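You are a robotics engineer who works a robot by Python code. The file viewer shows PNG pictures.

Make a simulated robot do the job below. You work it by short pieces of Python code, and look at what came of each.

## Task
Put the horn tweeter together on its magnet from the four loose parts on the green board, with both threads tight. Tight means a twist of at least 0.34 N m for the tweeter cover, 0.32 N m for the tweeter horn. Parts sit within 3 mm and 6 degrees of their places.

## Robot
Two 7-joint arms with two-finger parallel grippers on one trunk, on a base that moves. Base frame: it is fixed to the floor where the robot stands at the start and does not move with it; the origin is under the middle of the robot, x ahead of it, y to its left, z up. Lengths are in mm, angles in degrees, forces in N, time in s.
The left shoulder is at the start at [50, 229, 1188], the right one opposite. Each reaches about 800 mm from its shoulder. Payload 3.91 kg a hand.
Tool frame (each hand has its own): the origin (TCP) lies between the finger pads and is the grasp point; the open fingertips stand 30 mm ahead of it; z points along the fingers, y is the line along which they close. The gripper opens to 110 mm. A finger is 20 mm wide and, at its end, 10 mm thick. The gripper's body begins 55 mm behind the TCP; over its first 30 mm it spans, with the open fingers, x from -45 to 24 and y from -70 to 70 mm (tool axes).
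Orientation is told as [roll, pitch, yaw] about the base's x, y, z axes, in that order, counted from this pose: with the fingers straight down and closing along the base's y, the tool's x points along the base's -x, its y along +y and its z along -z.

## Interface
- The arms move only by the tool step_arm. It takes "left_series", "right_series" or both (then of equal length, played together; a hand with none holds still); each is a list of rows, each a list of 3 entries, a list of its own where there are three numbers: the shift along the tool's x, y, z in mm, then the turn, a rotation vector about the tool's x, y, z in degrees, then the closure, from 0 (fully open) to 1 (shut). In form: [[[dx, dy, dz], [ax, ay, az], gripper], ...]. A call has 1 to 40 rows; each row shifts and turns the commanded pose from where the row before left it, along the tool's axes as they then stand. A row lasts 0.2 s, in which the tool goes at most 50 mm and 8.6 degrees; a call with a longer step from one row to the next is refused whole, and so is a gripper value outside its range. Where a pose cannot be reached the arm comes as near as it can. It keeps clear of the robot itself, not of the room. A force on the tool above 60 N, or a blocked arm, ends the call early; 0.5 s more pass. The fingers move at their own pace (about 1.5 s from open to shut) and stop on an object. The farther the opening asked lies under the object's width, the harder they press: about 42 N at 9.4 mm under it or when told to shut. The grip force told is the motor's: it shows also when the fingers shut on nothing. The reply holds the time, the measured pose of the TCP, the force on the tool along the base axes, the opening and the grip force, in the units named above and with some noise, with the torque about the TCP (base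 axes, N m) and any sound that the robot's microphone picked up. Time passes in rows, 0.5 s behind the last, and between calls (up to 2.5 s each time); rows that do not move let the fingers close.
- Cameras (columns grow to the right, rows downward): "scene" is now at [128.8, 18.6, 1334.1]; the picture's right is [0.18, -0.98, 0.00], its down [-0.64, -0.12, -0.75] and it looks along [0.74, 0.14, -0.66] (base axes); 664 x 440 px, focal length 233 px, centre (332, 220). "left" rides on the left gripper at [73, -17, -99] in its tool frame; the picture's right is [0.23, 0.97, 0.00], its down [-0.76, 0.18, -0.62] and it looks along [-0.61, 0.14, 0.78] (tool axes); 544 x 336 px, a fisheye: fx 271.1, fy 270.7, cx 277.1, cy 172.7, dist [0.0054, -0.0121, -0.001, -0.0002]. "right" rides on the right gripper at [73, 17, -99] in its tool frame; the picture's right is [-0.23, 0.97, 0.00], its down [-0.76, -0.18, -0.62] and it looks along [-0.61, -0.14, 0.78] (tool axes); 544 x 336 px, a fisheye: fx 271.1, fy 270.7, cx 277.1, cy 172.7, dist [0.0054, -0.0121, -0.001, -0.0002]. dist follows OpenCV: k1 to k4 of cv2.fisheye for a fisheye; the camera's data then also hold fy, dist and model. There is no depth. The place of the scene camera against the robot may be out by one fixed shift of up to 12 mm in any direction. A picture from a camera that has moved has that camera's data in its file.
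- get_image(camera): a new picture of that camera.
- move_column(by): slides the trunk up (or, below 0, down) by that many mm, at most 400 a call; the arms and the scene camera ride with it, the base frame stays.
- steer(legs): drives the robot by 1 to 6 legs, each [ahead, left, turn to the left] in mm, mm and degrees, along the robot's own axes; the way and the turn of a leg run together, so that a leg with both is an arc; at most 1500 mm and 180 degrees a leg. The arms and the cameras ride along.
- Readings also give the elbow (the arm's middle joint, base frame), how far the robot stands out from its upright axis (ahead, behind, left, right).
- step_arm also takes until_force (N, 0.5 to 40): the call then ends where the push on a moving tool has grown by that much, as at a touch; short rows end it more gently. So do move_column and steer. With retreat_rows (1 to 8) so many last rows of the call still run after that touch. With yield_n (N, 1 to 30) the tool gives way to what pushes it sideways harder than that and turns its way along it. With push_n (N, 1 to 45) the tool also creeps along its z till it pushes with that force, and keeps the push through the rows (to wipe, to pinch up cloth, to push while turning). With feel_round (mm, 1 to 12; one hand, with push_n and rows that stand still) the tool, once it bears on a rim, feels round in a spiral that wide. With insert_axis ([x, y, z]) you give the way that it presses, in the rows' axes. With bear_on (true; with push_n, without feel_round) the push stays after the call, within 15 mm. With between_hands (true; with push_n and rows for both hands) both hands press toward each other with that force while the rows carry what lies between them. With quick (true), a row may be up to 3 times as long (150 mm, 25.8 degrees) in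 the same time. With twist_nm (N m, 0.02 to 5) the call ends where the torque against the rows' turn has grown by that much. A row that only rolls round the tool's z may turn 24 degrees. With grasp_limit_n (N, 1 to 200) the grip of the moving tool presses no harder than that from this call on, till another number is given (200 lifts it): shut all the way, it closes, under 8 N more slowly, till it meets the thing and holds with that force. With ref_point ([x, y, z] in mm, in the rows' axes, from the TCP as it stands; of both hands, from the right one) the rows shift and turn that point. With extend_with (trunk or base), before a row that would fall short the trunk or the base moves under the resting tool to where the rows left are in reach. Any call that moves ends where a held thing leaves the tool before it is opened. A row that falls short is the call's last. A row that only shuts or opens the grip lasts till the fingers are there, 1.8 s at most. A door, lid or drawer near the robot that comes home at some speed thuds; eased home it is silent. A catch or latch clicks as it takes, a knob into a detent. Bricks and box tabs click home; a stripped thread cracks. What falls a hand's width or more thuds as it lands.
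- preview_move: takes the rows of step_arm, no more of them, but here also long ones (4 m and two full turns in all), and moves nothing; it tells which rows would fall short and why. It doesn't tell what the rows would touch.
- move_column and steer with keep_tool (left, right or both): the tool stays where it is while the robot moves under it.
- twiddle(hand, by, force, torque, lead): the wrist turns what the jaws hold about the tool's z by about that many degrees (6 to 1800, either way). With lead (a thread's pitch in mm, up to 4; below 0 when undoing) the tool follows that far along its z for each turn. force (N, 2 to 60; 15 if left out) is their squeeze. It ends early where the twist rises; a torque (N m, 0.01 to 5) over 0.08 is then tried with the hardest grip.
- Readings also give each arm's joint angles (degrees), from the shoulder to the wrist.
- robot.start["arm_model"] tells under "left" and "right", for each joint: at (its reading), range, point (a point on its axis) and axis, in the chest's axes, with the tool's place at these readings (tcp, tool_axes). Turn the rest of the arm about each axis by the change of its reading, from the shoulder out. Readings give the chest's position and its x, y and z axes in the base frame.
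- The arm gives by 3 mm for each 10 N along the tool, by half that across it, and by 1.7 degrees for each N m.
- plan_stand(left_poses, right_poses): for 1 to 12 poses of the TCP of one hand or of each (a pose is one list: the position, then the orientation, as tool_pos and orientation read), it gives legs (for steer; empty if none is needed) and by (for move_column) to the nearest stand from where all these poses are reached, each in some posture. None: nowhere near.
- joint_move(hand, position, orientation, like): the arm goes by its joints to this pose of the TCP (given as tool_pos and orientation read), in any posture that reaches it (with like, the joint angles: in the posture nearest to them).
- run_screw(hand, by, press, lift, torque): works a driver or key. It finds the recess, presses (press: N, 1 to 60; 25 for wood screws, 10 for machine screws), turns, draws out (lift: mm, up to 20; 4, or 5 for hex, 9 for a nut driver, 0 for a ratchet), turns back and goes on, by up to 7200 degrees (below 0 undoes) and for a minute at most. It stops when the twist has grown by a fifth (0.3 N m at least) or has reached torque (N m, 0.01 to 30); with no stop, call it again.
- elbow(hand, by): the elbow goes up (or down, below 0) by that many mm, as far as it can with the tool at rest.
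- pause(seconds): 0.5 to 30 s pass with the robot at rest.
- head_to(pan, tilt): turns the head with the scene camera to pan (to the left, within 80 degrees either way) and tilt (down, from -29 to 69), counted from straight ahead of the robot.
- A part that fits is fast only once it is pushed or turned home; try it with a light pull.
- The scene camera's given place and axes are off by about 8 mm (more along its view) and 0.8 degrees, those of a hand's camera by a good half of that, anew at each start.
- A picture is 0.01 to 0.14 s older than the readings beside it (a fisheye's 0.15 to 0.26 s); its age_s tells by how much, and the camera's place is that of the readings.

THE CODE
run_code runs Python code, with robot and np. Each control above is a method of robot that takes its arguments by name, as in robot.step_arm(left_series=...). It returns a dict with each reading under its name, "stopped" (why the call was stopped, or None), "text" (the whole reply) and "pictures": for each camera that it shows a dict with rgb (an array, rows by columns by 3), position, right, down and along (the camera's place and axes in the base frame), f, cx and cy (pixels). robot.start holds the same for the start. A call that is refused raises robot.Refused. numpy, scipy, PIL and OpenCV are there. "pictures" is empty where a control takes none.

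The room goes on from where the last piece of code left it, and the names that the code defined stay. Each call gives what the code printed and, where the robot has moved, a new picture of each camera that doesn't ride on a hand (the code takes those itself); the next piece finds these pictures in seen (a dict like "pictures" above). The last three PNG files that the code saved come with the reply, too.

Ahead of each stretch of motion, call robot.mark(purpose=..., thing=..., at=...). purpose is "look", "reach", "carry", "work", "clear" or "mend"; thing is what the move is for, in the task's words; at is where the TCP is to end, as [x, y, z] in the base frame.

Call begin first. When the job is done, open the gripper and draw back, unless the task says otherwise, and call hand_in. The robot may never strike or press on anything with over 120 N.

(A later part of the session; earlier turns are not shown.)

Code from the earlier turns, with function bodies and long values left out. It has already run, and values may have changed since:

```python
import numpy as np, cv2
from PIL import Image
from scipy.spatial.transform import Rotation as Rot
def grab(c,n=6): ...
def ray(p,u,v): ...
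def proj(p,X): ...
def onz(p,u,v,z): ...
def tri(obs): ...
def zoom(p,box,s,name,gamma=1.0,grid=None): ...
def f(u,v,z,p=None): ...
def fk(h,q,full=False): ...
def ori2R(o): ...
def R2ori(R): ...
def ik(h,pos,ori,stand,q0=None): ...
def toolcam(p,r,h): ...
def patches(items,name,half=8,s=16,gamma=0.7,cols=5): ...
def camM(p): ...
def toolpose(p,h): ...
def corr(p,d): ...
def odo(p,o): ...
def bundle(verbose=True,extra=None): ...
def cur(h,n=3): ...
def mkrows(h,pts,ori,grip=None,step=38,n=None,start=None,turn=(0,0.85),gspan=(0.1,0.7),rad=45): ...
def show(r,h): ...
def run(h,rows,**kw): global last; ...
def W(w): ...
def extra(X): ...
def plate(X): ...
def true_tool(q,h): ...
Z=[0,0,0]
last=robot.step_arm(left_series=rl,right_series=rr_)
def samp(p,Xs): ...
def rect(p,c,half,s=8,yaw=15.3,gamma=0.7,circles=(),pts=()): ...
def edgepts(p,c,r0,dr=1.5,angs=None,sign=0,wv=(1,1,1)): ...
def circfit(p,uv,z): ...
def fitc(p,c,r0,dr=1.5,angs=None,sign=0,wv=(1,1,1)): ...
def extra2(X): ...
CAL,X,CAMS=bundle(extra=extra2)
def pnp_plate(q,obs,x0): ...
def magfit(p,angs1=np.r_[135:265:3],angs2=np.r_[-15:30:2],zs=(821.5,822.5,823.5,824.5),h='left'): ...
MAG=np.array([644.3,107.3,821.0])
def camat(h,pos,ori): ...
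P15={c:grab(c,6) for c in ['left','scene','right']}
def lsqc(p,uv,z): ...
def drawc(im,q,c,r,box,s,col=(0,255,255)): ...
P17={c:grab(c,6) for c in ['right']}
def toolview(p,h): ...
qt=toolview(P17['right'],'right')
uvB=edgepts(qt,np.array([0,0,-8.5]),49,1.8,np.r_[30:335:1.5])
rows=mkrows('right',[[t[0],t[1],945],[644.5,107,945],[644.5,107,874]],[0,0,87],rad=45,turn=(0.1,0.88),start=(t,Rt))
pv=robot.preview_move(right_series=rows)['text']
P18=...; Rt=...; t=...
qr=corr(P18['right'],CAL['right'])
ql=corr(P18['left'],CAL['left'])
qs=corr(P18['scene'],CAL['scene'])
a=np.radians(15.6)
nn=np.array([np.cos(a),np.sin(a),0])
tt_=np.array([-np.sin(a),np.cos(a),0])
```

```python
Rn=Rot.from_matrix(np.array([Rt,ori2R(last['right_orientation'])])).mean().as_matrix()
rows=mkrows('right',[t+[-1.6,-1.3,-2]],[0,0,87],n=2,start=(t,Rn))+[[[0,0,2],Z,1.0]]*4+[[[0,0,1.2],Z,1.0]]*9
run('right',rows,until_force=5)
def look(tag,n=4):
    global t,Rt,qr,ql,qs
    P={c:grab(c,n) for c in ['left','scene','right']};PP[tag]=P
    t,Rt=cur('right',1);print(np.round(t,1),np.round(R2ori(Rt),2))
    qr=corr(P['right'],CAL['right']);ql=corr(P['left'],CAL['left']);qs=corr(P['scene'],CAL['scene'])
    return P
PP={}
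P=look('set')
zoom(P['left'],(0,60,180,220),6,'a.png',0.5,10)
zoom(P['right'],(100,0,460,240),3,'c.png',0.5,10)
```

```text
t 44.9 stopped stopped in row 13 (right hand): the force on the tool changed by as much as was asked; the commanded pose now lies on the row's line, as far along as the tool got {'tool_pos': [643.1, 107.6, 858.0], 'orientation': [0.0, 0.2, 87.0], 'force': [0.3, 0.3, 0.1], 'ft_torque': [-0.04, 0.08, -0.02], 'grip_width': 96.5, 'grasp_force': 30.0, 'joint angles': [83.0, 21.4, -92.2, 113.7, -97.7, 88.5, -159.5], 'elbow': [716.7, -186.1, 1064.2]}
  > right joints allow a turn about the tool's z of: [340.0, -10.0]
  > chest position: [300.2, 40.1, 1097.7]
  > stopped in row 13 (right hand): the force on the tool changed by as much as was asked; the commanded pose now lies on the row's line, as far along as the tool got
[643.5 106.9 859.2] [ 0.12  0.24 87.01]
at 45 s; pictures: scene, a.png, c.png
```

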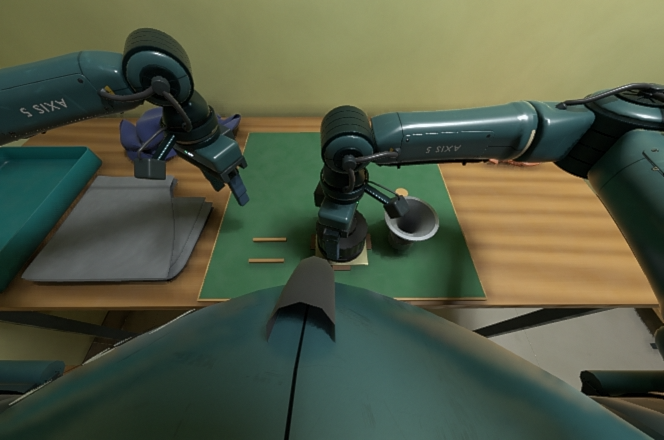

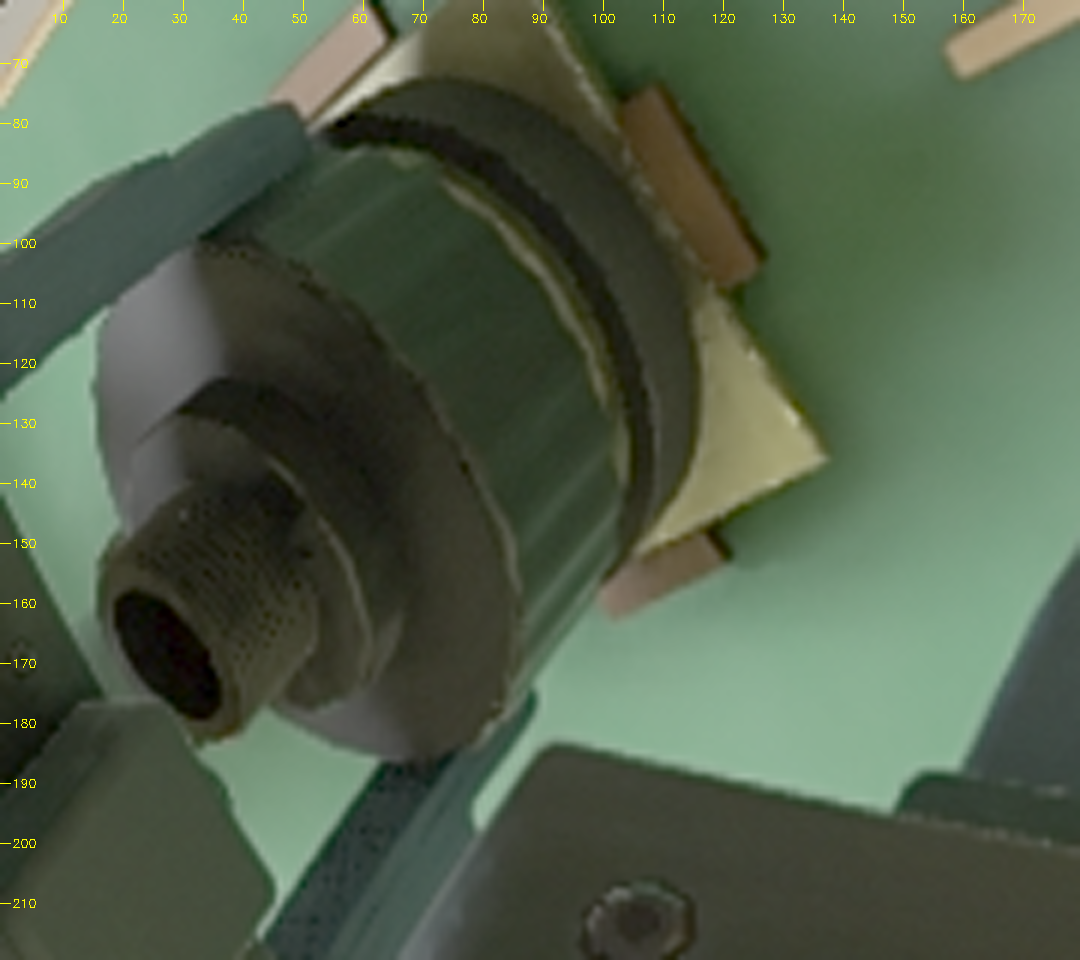

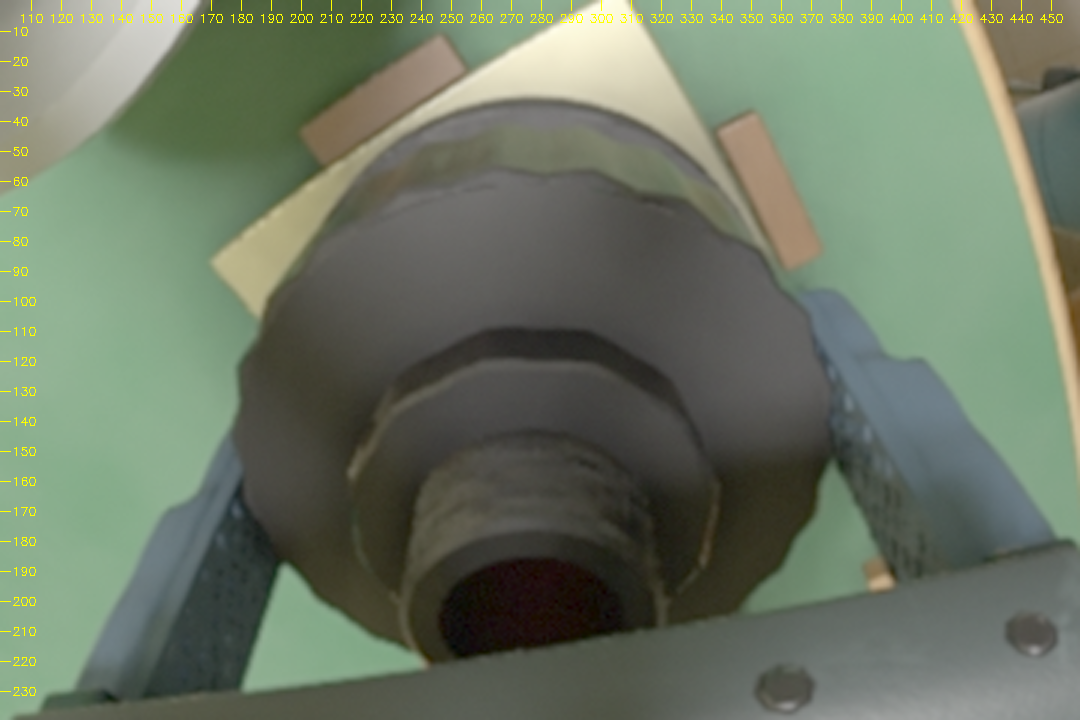

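```python
def cover_in_tool(p,c0=(1.5,0,-8)):
    qt=toolview(p,'right')
    uv=edgepts(qt,np.array(c0,float),49.3,2.0,np.r_[35:330:1.5])
    c=lsqc(qt,uv,c0[2]);uv=edgepts(qt,np.array(c[:3]),c[3],1.6,np.r_[35:330:1.5])
    for z in [-9,-8,-7]: print(' top',lsqc(qt,uv,z))
    for z in [25,26,27]: print(' bore',fitc(qt,onz(qt,277,206,z),11.7,1.5,np.r_[70:300:4],sign=1))
    return qt
for p in [P18['right'],P['right']]:
    print('--');qt=cover_in_tool(p)
for z in [793,794.5]:
    c=onz(qr,169.3,87,z);e=onz(qr,309,0.5,z);print('corner',c,'centre',c-51.8*(nn-tt_),'side',(c-e)@nn,'tool',Rt.T@(c-51.8*(nn-tt_)-t))
ims=[rect(toolview(p,'right'),[0,0,-8],58,5,yaw=0,gamma=0.5,circles=[50.3]) for p in [P18['right'],P['right']]]
Image.fromarray(np.hstack(ims)).save('a.png')
ims=[rect(toolview(p,'right'),[0,0,-39.3],58,5,yaw=0,gamma=0.5,circles=[50.3]) for p in [P18['right'],P['right']]]
Image.fromarray(np.hstack(ims)).save('b.png')
for z in [850,851,852]:
    print('L top',lsqc(ql,edgepts(ql,np.array([645,105,851]),49,2.5,np.r_[180:235:2,305:360:2,15:40:2],sign=1),z))
    print('S top',lsqc(qs,edgepts(qs,np.array([644.5,108,851]),49,3,np.r_[195:355:2,90:115:2]),z))
```

```text
--
 top [ 2.17 -0.7  -9.   50.46  0.63]
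 top [ 1.49 -0.53 -8.   49.99  0.63]
 top [ 0.81 -0.36 -7.   49.53  0.62]
 bore (array([ 2.84257055, -0.78377925, 25.        ]), np.float64(12.512249895980098), np.float64(0.1282846271611504), 58)
 bore (array([ 1.76185436, -0.59728138, 26.        ]), np.float64(12.266032986043601), np.float64(0.14481756149193448), 58)
 bore (array([ 0.77792347, -0.34253254, 27.        ]), np.float64(12.105146985244248), np.float64(0.1304572224066085), 57)
--
 top [ 3.49 -0.7  -9.   50.41  0.59]
 top [ 2.8  -0.53 -8.   49.95  0.59]
 top [ 2.1  -0.36 -7.   49.49  0.58]
 bore (array([ 3.99719184, -0.96239662, 25.        ]), np.float64(12.444201462136162), np.float64(0.11464310456376747), 58)
 bore (array([ 2.97090196, -0.71449755, 26.        ]), np.float64(12.270651782590516), np.float64(0.102008967143699), 58)
 bore (array([ 1.95444001, -0.46565831, 27.        ]), np.float64(12.106746725317878), np.float64(0.10354892699440832), 58)
corner [708.90883527  71.91581277 793.        ] centre [645.0869676  107.87758702 793.        ] side 105.0517997984118 tool [-1.32579725 -1.63325086 66.15074024]
corner [708.1277502   71.59462289 794.5       ] centre [644.30588253 107.55639715 794.5       ] side 104.10247375685519 tool [-0.95806183 -0.86677716 64.65389504]
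L top [645.95 101.53 850.    49.13   1.36]
S top [645.83 108.3  850.    48.98   1.16]
L top [645.46 102.9  851.    48.83   1.35]
S top [645.21 108.18 851.    48.85   1.16]
L top [644.98 104.27 852.    48.53   1.34]
S top [644.59 108.06 852.    48.72   1.16]
at 45 s; pictures: a.png, b.png
```

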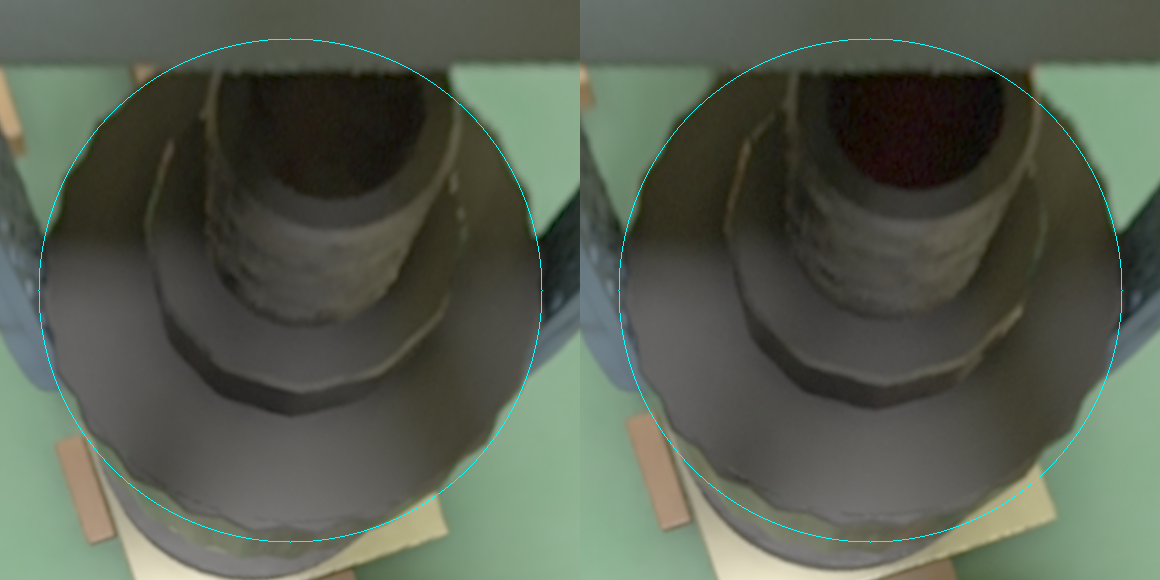

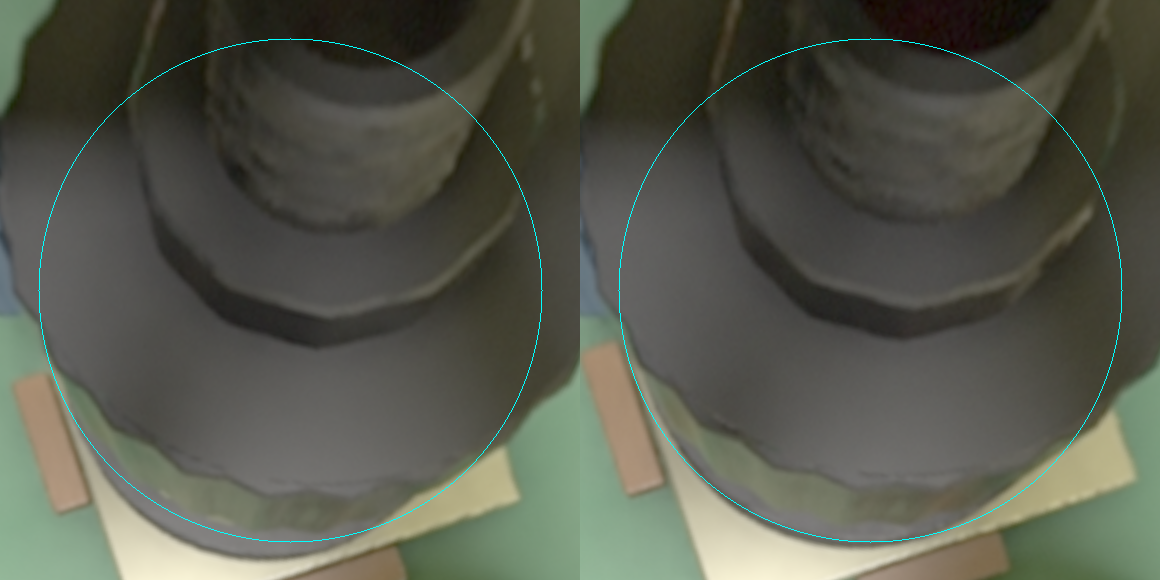

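```python
robot.mark(purpose='work',thing='tweeter cover',at=[644,107.5,853])
rows=[[Z,[0,0,a_],1.0] for a_ in [4,8]+[10]*16+[8]]
run('right',rows,push_n=6,twist_nm=0.2,ref_point=[-1.3,0,0])
P=look('turn1')
zoom(P['left'],(0,60,180,220),6,'a.png',0.5,10)
zoom(P['right'],(100,0,460,240),3,'c.png',0.5,10)
qt=cover_in_tool(P['right'],(2.5,0,-8))
```

```text
t 49.1 stopped None {'tool_pos': [643.9, 106.8, 858.7], 'orientation': [0.1, 0.0, -92.9], 'force': [0.8, -5.2, 3.2], 'ft_torque': [0.09, 0.09, 0.02], 'grip_width': 96.5, 'grasp_force': 29.7, 'joint angles': [72.9, 21.1, -82.3, 113.9, -104.2, 97.5, 18.7], 'elbow': [707.5, -182.8, 1014.5]}
  > right joints allow a turn about the tool's z of: [160.0, -190.0]
  > chest position: [300.2, 39.6, 1097.7]
[643.7 107.1 857.4] [  0.08   0.19 -92.89]
 top [ 3.99 -0.84 -9.   50.28  0.63]
 top [ 3.29 -0.67 -8.   49.82  0.63]
 top [ 2.59 -0.51 -7.   49.35  0.62]
 bore (array([ 3.9456007 , -0.87971376, 25.        ]), np.float64(12.324748965081849), np.float64(0.14746174918095), 58)
 bore (array([ 2.9204772 , -0.62650482, 26.        ]), np.float64(12.153266635401057), np.float64(0.14179060349545836), 58)
 bore (array([ 1.9312169 , -0.37934184, 27.        ]), np.float64(12.011300367462807), np.float64(0.13612046992491322), 58)
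at 49 s; pictures: scene, a.png, c.png
```

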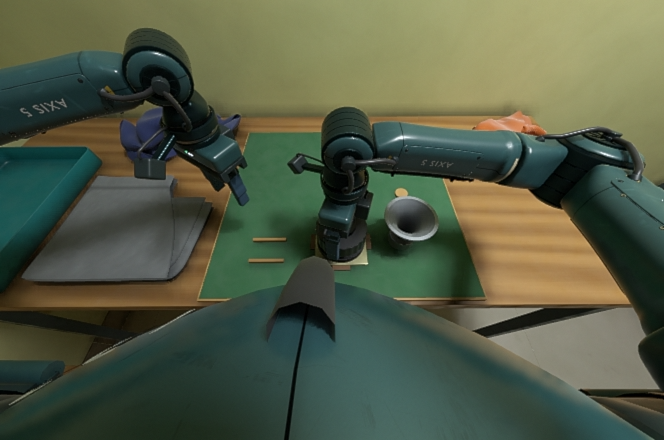

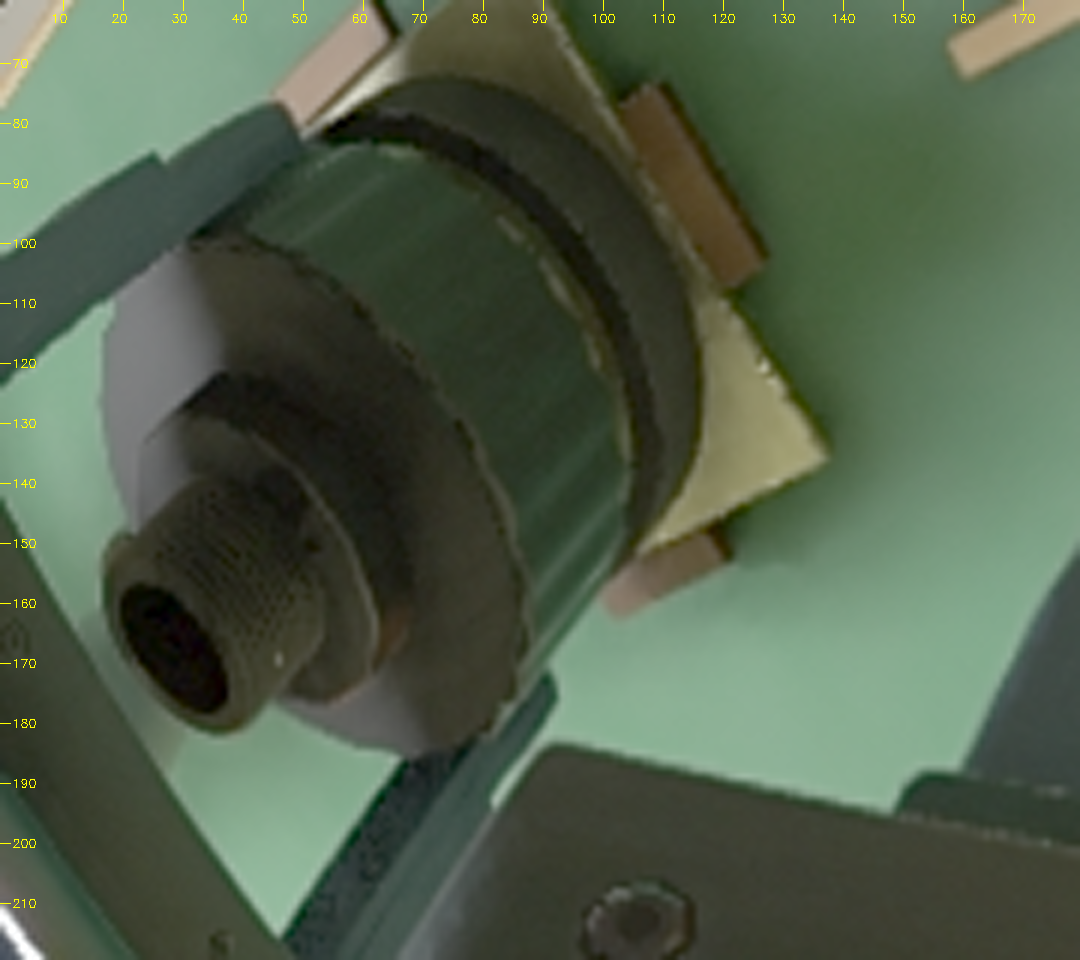

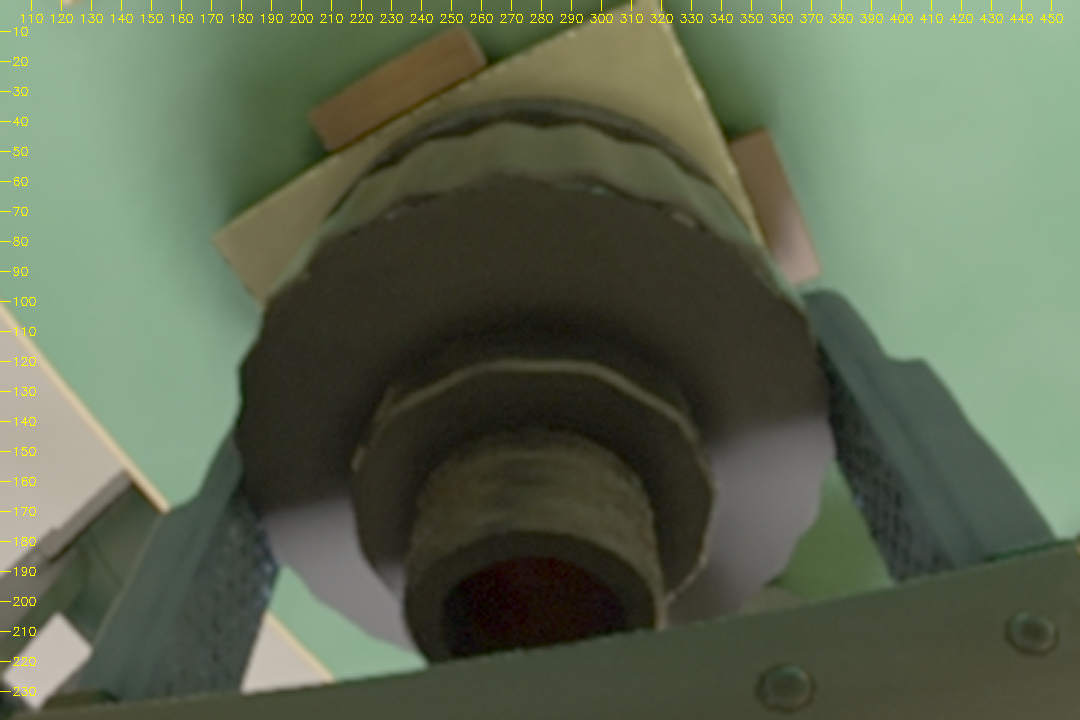

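```python
rows=[[[-0.3,0,0],[0,0,a_],1.0] for a_ in [3,6,6]]+[[Z,[0,0,6],1.0]]*22
run('right',rows,push_n=5,twist_nm=0.16,ref_point=[-0.4,0,0])
P=look('turn2')
def borepx(p,uv0,z=886):
    q=corr(PP['set']['left'],CAL['left']);q['rgb']=p['rgb']
    c=fitc(q,onz(q,*uv0,z),11.9,1.8,sign=1);return np.round(proj(q,c[0])[0],2),np.round(c[0],2)
for k in PP: print(k,borepx(PP[k]['left'],(28.5,167.5)))
zoom(P['left'],(0,60,180,220),6,'a.png',0.5,10)
zoom(P['right'],(100,0,460,240),3,'c.png',0.5,10)
```

```text
t 54.6 stopped None {'tool_pos': [643.5, 107.8, 858.0], 'orientation': [0.1, 0.1, 120.3], 'force': [-0.3, -1.3, 3.0], 'ft_torque': [-0.27, -0.01, 0.1], 'grip_width': 96.5, 'grasp_force': 30.5, 'joint angles': [59.8, 17.8, -69.2, 113.7, -113.4, 110.1, 161.1], 'elbow': [680.8, -175.5, 953.9]}
  > right joints allow a turn about the tool's z of: [10.0, -340.0]
  > chest position: [300.1, 40.0, 1097.7]
[643.7 107.6 856.4] [ -0.05   0.17 120.25]
set (array([ 27.24, 168.81]), array([646.29, 102.34, 886.  ]))
turn1 (array([ 28.35, 167.78]), array([645.44, 105.19, 886.  ]))
turn2 (array([ 28.6 , 167.18]), array([644.88, 106.18, 886.  ]))
at 55 s; pictures: scene, a.png, c.png
```

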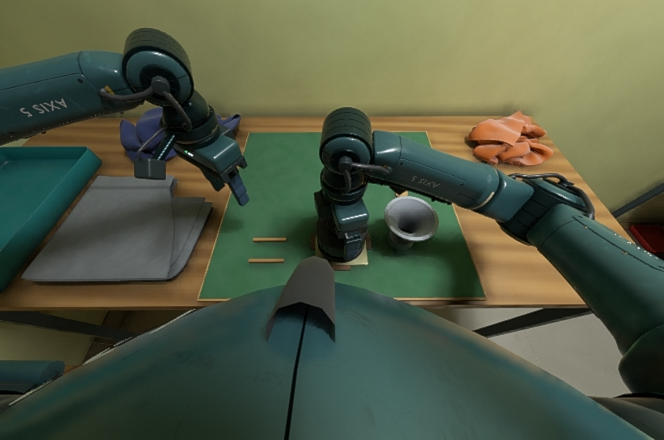

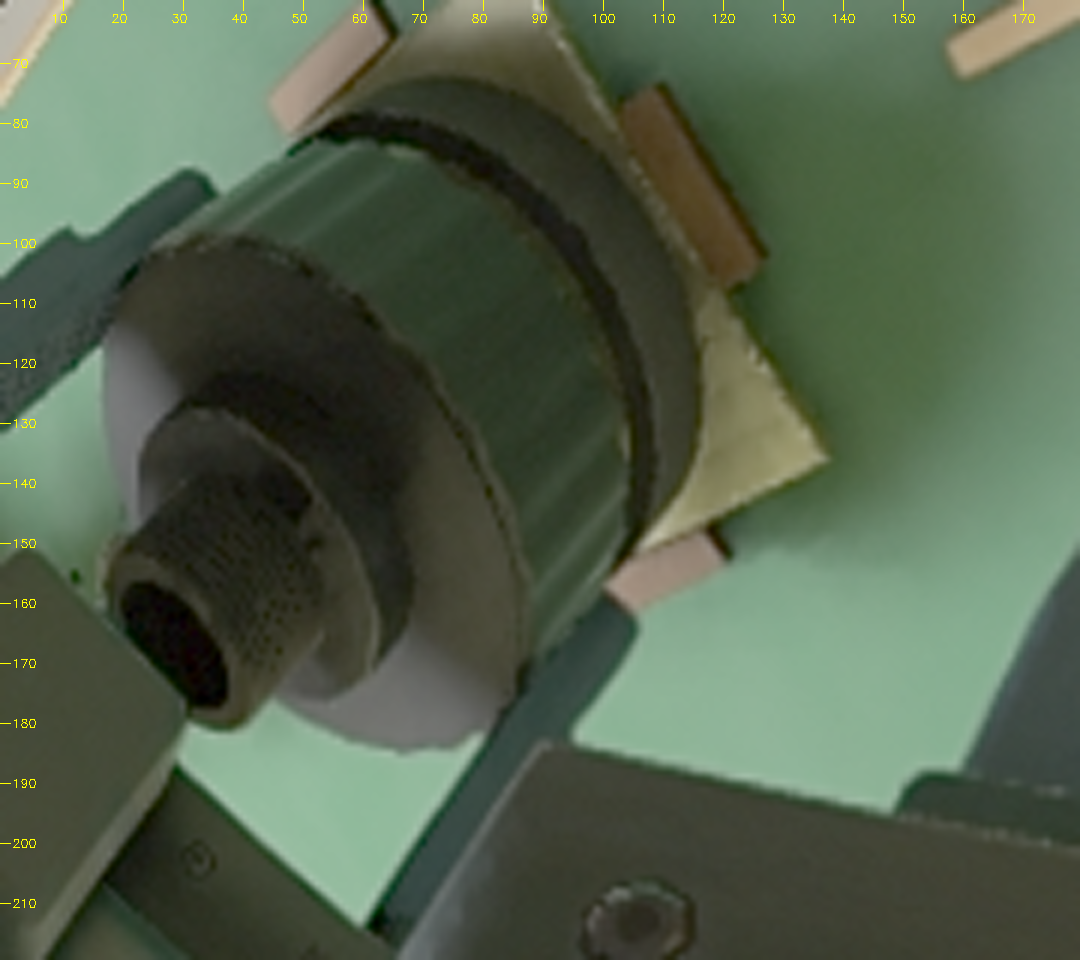

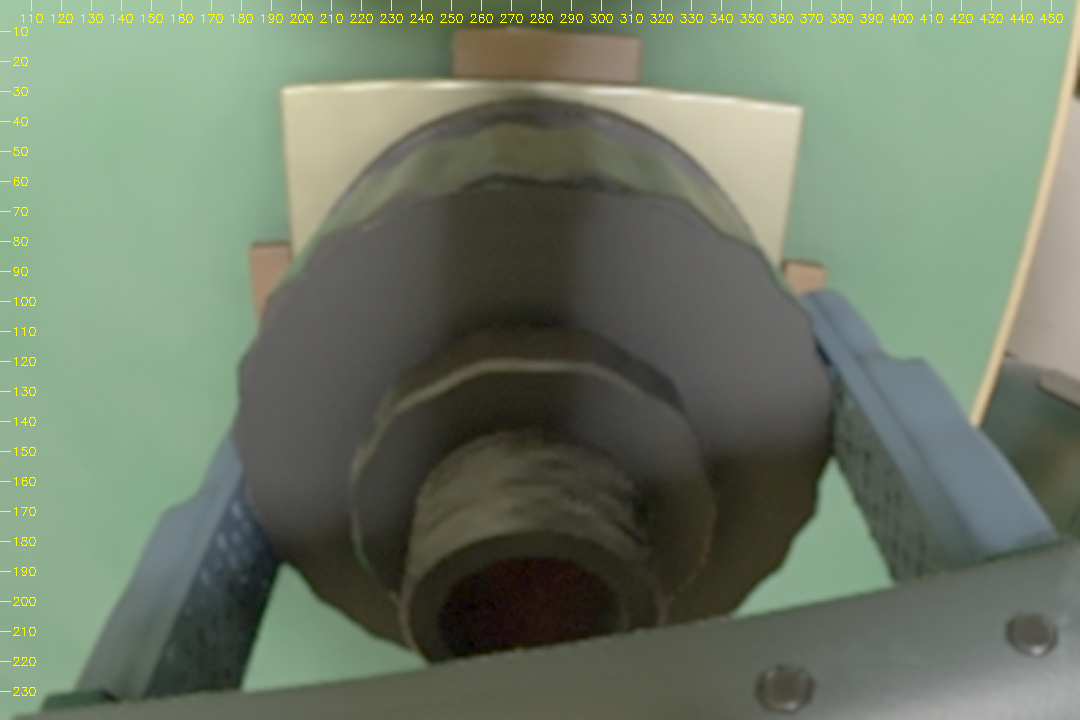

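```python
r=robot.pause(seconds=0.5);show(r,'right')
q=corr(PP['set']['left'],CAL['left']);q['rgb']=P['left']['rgb']
def unwrap(q,c,r,angs,zs,s=10,gamma=0.5):
    A,Zs=np.meshgrid(np.radians(angs),zs);Xs=np.stack([c[0]+r*np.cos(A),c[1]+r*np.sin(A),Zs],-1).reshape(-1,3)
    uv=proj(q,Xs).astype(np.float32).reshape(len(zs),len(angs),2)
    im=cv2.remap(q['rgb'].astype(np.float32),uv[:,:,0],uv[:,:,1],cv2.INTER_CUBIC);im=((np.clip(im,0,255)/255)**gamma*255).astype(np.uint8)
    for i,z in enumerate(zs):
        if abs(z/5-round(z/5))<1e-3: cv2.line(im,(0,i),(12,i),(255,255,0),1);cv2.putText(im,str(int(round(z))),(14,i+4),0,0.4,(255,255,0),1);cv2.line(im,(len(angs)//2-4,i),(len(angs)//2+4,i),(255,255,0),1)
    return im
q0=corr(P18['left'],CAL['left']);q15l=corr(P15['left'],CAL['left'])
cm=fitc(q15l,np.array([645.3,104.9,821]),43.9,1.5,np.r_[60:200:3],sign=-1)[0]
sh=onz(q,137.8,135.6,794)-onz(q15l,138.8,134.3,794);print(sh)
zs=np.arange(860,788,-0.1);an=np.arange(60,170,0.28)
Image.fromarray(np.hstack([unwrap(q15l,cm,44,an,zs),unwrap(q,cm+sh,44,an,zs),unwrap(q,cm+sh,49,an,zs)])).save('a.png')
```

```text
t 55.1 stopped None {'tool_pos': [643.5, 107.8, 858.0], 'orientation': [0.0, 0.1, 120.1], 'force': [-0.2, -1.2, 4.1], 'mean force': [0.12, -1.21, 3.2], 'ft_torque': [-0.25, -0.04, 0.07], 'grip_width': 96.5, 'grasp_force': 30.3, 'joint angles': [59.7, 17.8, -69.2, 113.7, -113.5, 110.1, 161.3], 'elbow': [681.7, -173.4, 954.8]}
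  > chest position: [300.1, 40.0, 1097.7]
[ 1.21882455 -1.77402372  0.        ]
at 55 s; pictures: scene, a.png
```

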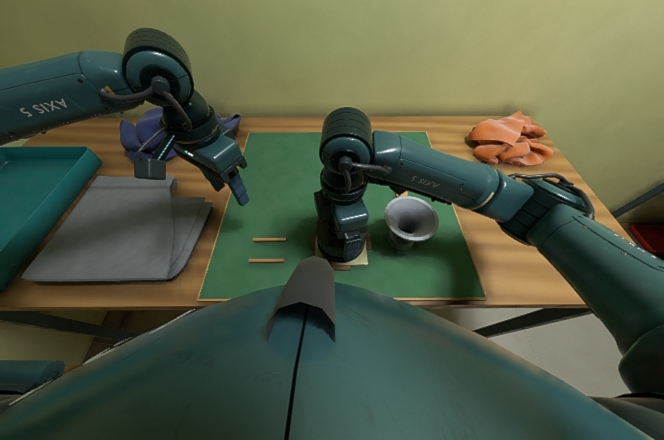

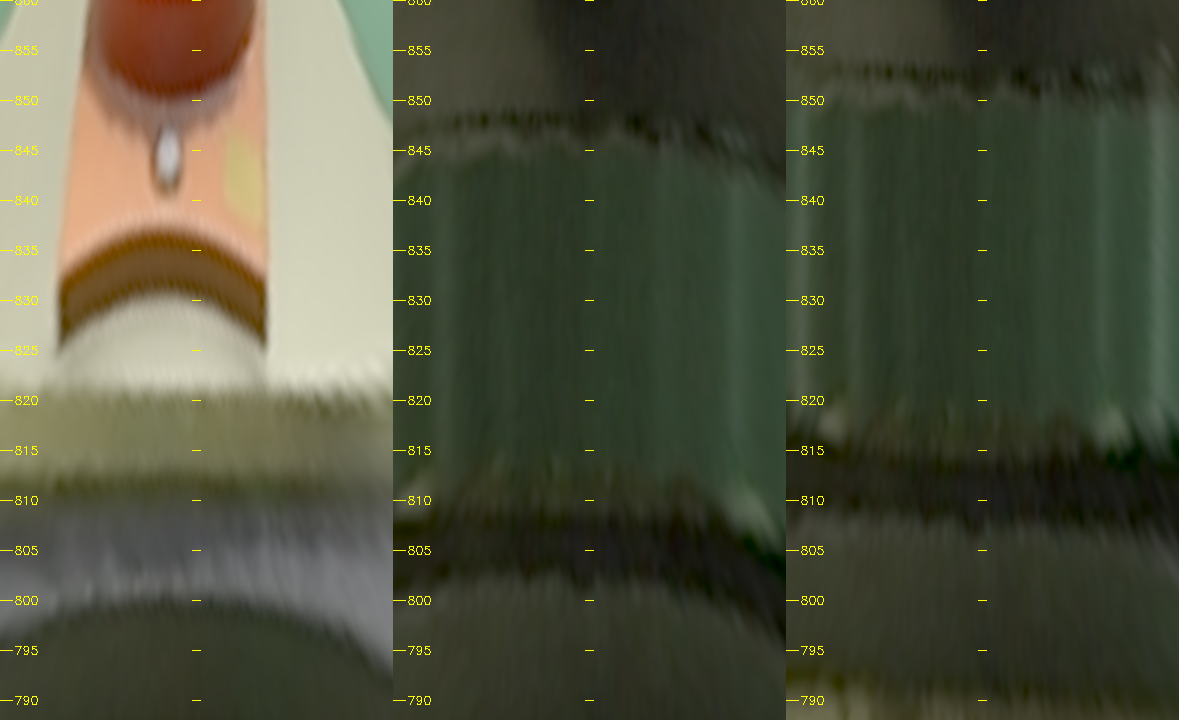

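```python
back=[8,16]+[23]*12+[14,6]
rows=[[[0,0,-0.8],Z,W(109)]]+[[Z,Z,W(109)]]+[[Z,[0,0,-a_],W(109)] for a_ in back]+[[Z,Z,1.0]]
rows=[[Z,Z,W(109)]]+[[[0,0,-0.8 if i==0 else 0],[0,0,-a_],W(109)] for i,a_ in enumerate(back)]+[[Z,Z,W(109)],[Z,Z,1.0]]
print(sum(back),robot.preview_move(right_series=rows)['text'])
run('right',rows)
P=look('regrip1')
print(borepx(P['left'],(28.5,167.5)))
qt=cover_in_tool(P['right'],(2.5,0,-8))
zoom(P['right'],(100,0,460,240),3,'c.png',0.5,10)
```

```text
320 every row is in reach
t 59.8 stopped None {'tool_pos': [644.3, 107.7, 856.5], 'orientation': [0.2, -0.1, 80.0], 'force': [0.6, 0.3, -0.7], 'mean force': [0.51, 0.04, 0.28], 'ft_torque': [0.02, -0.06, -0.02], 'grip_width': 97.5, 'grasp_force': 32.3, 'joint angles': [85.4, 21.3, -95.3, 113.7, -96.6, 85.2, -152.2], 'elbow': [715.6, -181.9, 1074.7]}
  > right joints allow a turn about the tool's z of: [330.0, -20.0]
  > chest position: [300.2, 40.1, 1097.7]
[642.5 107.7 855.8] [ 0.24 -0.06 79.97]
(array([ 28.41, 167.23]), array([644.9 , 105.81, 886.  ]))
 top [ 4.13 -0.85 -9.   50.96  0.64]
 top [ 3.43 -0.68 -8.   50.49  0.63]
 top [ 2.73 -0.51 -7.   50.02  0.63]
 bore (array([ 5.46066327, -1.21513881, 25.        ]), np.float64(12.691470644262361), np.float64(0.09274107501823448), 58)
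 bore (array([ 4.41620382, -0.96057072, 26.        ]), np.float64(12.517996202411247), np.float64(0.06486544857555998), 58)
 bore (array([ 3.38709049, -0.703789  , 27.        ]), np.float64(12.355844768936587), np.float64(0.07754009016997454), 58)
at 60 s; pictures: scene, c.png
```

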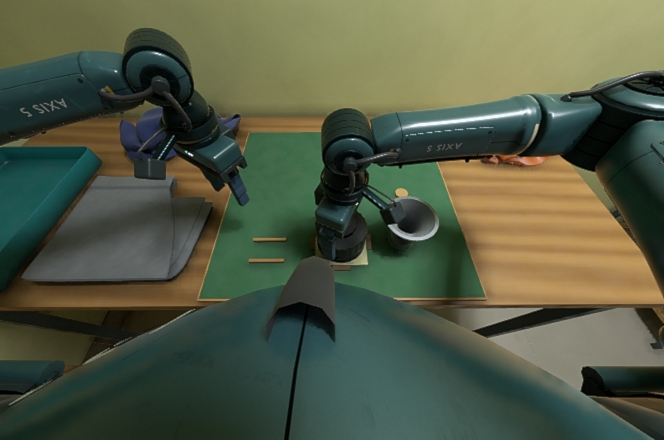

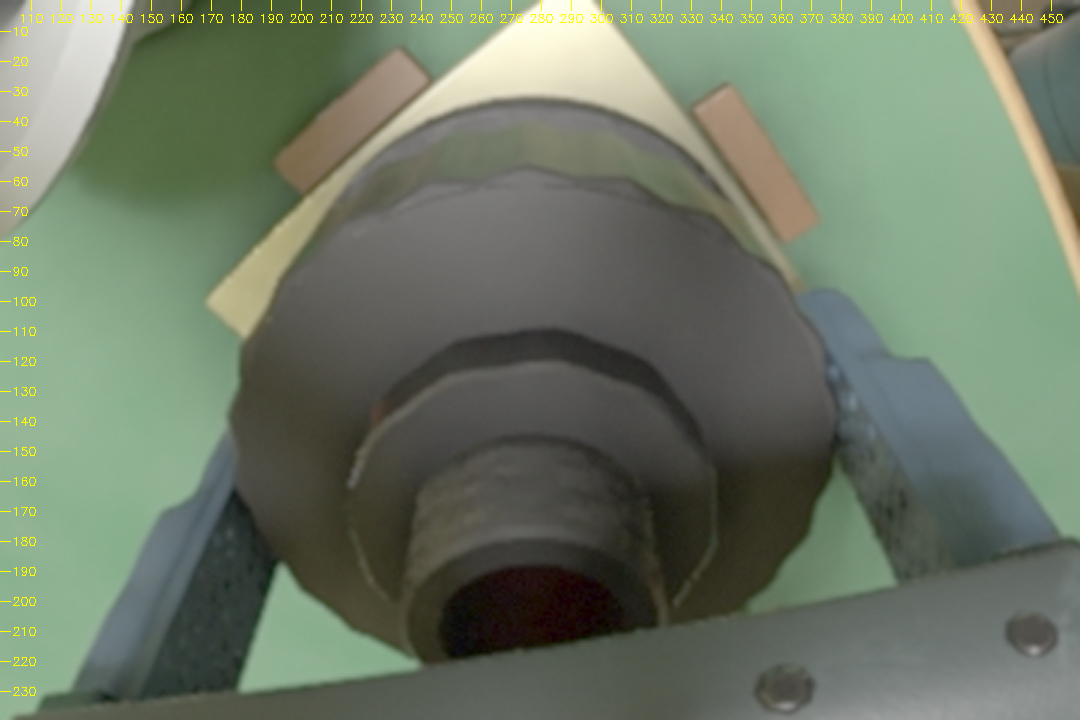

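```python
rows=[[Z,[0,0,a_],1.0] for a_ in [3]+[5]*39]
r=run('right',rows,push_n=5,twist_nm=0.2,ref_point=[-0.3,0,0])
if r['stopped'] is None and abs(r['right_ft_torque'][2])<0.14:
    r=run('right',[[Z,[0,0,5],1.0]]*24,push_n=5,twist_nm=0.15,ref_point=[-0.3,0,0])
P=look('turn3')
print(borepx(P['left'],(29,166.5)))
zoom(P['left'],(0,60,180,220),6,'a.png',0.5,10)
zoom(P['right'],(100,0,460,240),3,'c.png',0.5,10)
```

```text
t 68.2 stopped None {'tool_pos': [642.9, 107.3, 855.1], 'orientation': [0.2, -0.1, -117.6], 'force': [0.6, -5.1, 5.1], 'ft_torque': [-0.22, -0.07, 0.09], 'grip_width': 97.4, 'grasp_force': 32.3, 'joint angles': [74.9, 21.1, -84.9, 113.6, -103.2, 95.4, 43.9], 'elbow': [709.3, -183.4, 1021.2]}
  > right joints allow a turn about the tool's z of: [130.0, -210.0]
  > chest position: [300.0, 39.7, 1097.7]
t 73.4 stopped None {'tool_pos': [642.8, 107.8, 855.0], 'orientation': [0.2, 0.0, 122.1], 'force': [-0.4, -0.4, 4.3], 'ft_torque': [-0.1, 0.2, 0.08], 'grip_width': 97.4, 'grasp_force': 31.9, 'joint angles': [64.6, 19.5, -74.7, 113.5, -109.8, 104.7, 161.2], 'elbow': [689.9, -182.3, 976.0]}
  > right joints allow a turn about the tool's z of: [10.0, -330.0]
  > chest position: [300.1, 40.1, 1097.7]
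[643.1 106.9 854.4] [  0.21   0.06 122.1 ]
(array([ 29.97, 166.02]), array([643.96, 109.51, 886.  ]))
at 73 s; pictures: scene, a.png, c.png
```

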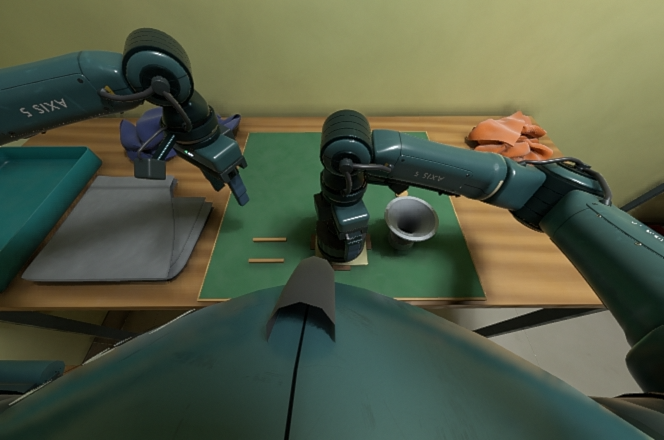

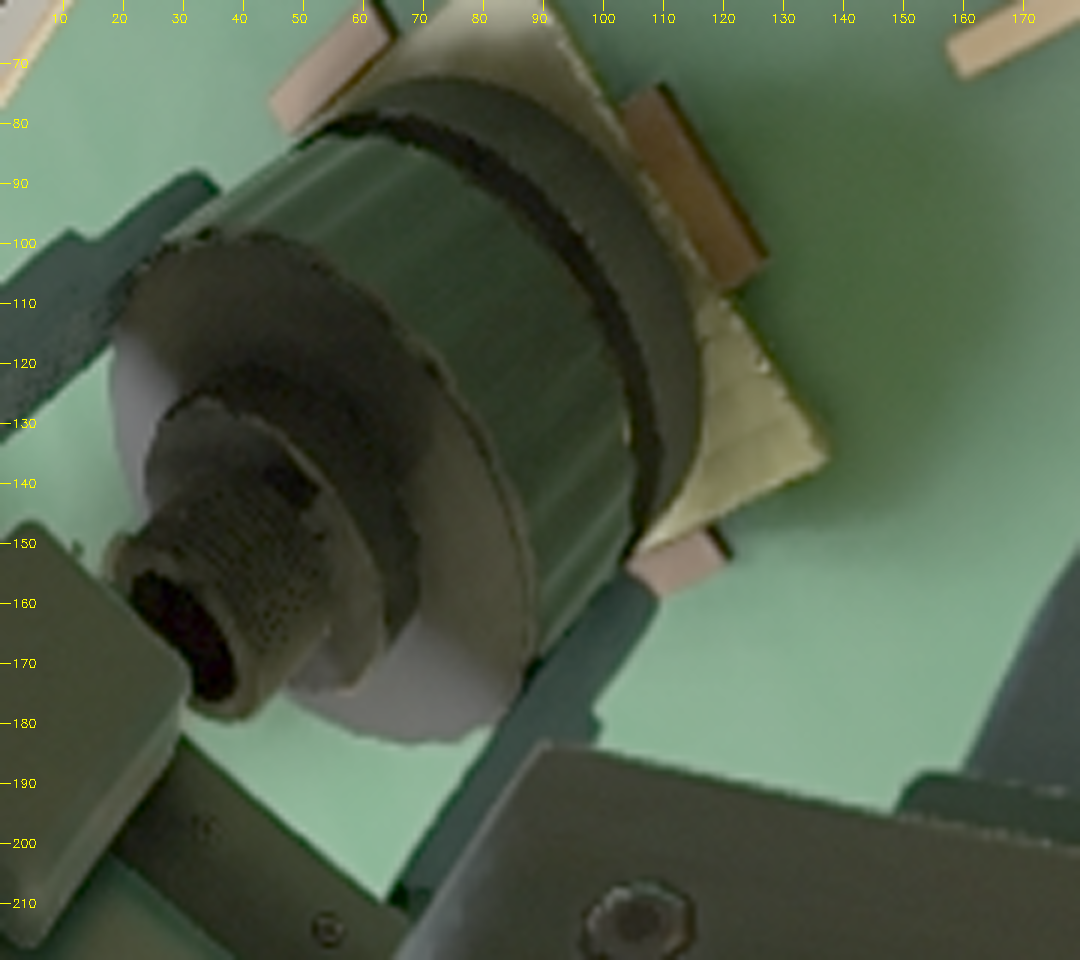

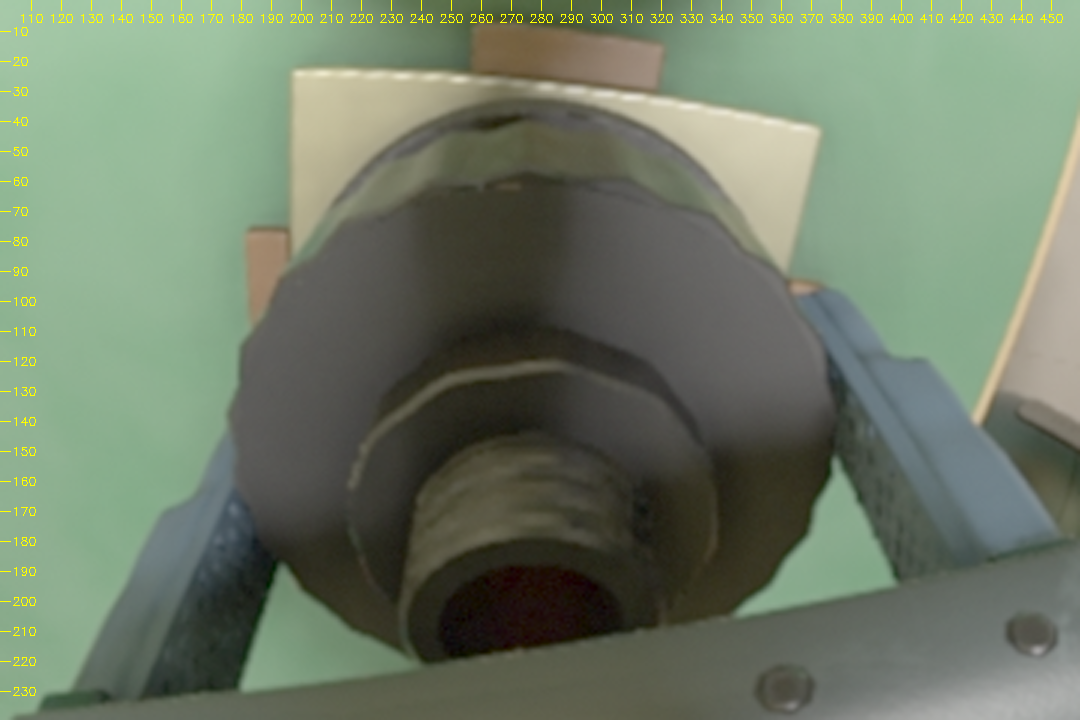

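```python
def regrip(deg,w=109):
    k=int(np.ceil((deg-44)/23));back=[8,16]+[(deg-44)/k]*k+[14,6]
    rows=[[Z,Z,W(w)]]+[[[0,0,-0.8 if i==0 else 0],[0,0,-a_],W(w)] for i,a_ in enumerate(back)]+[[Z,Z,W(w)],[Z,Z,1.0]]
    return run('right',rows)
r=regrip(320)
if r['stopped'] is None:
    r=run('right',[[Z,[0,0,a_],1.0] for a_ in [3]+[5]*39],push_n=5,twist_nm=0.2)
    if r['stopped'] is None and abs(r['right_ft_torque'][2])<0.14:
        r=run('right',[[Z,[0,0,5],1.0]]*24,push_n=5,twist_nm=0.15)
P=look('turn4')
print(borepx(P['left'],(30.5,165.5)))
zoom(P['left'],(0,60,180,220),6,'a.png',0.5,10)
zoom(P['right'],(100,0,460,240),3,'c.png',0.5,10)
```

```text
t 78.1 stopped None {'tool_pos': [642.8, 107.9, 852.4], 'orientation': [-0.2, -0.4, 82.0], 'force': [3.0, 0.1, -0.6], 'mean force': [0.79, 0.15, -0.24], 'ft_torque': [0.07, -0.31, -0.04], 'grip_width': 97.5, 'grasp_force': 31.8, 'joint angles': [85.3, 21.2, -95.7, 113.8, -97.4, 84.7, -153.9], 'elbow': [717.7, -181.8, 1071.6]}
  > right joints allow a turn about the tool's z of: [330.0, -10.0]
  > chest position: [300.3, 40.1, 1097.5]
t 86.5 stopped None {'tool_pos': [642.3, 106.3, 852.7], 'orientation': [-0.1, -0.3, -115.7], 'force': [0.8, -6.2, 5.2], 'ft_torque': [0.09, 0.31, 0.07], 'grip_width': 97.4, 'grasp_force': 31.2, 'joint angles': [74.3, 21.2, -84.9, 113.4, -103.3, 95.2, 41.6], 'elbow': [707.9, -185.4, 1019.5]}
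  > right joints allow a turn about the tool's z of: [130.0, -210.0]
  > chest position: [299.1, 37.9, 1098.9]
t 91.7 stopped None {'tool_pos': [643.1, 107.7, 851.2], 'orientation': [-0.2, -0.1, 124.1], 'force': [1.2, 0.0, 4.2], 'ft_torque': [-0.07, 0.02, 0.05], 'grip_width': 97.4, 'grasp_force': 31.9, 'joint angles': [63.7, 19.5, -74.4, 113.7, -110.9, 104.7, 158.9], 'elbow': [690.5, -178.7, 969.3]}
  > right joints allow a turn about the tool's z of: [10.0, -330.0]
  > chest position: [299.2, 38.4, 1098.8]
[642.3 108.  850.6] [ -0.26  -0.22 124.06]
(array([ 30.86, 164.58]), array([642.71, 112.23, 886.  ]))
at 92 s; pictures: scene, a.png, c.png
```

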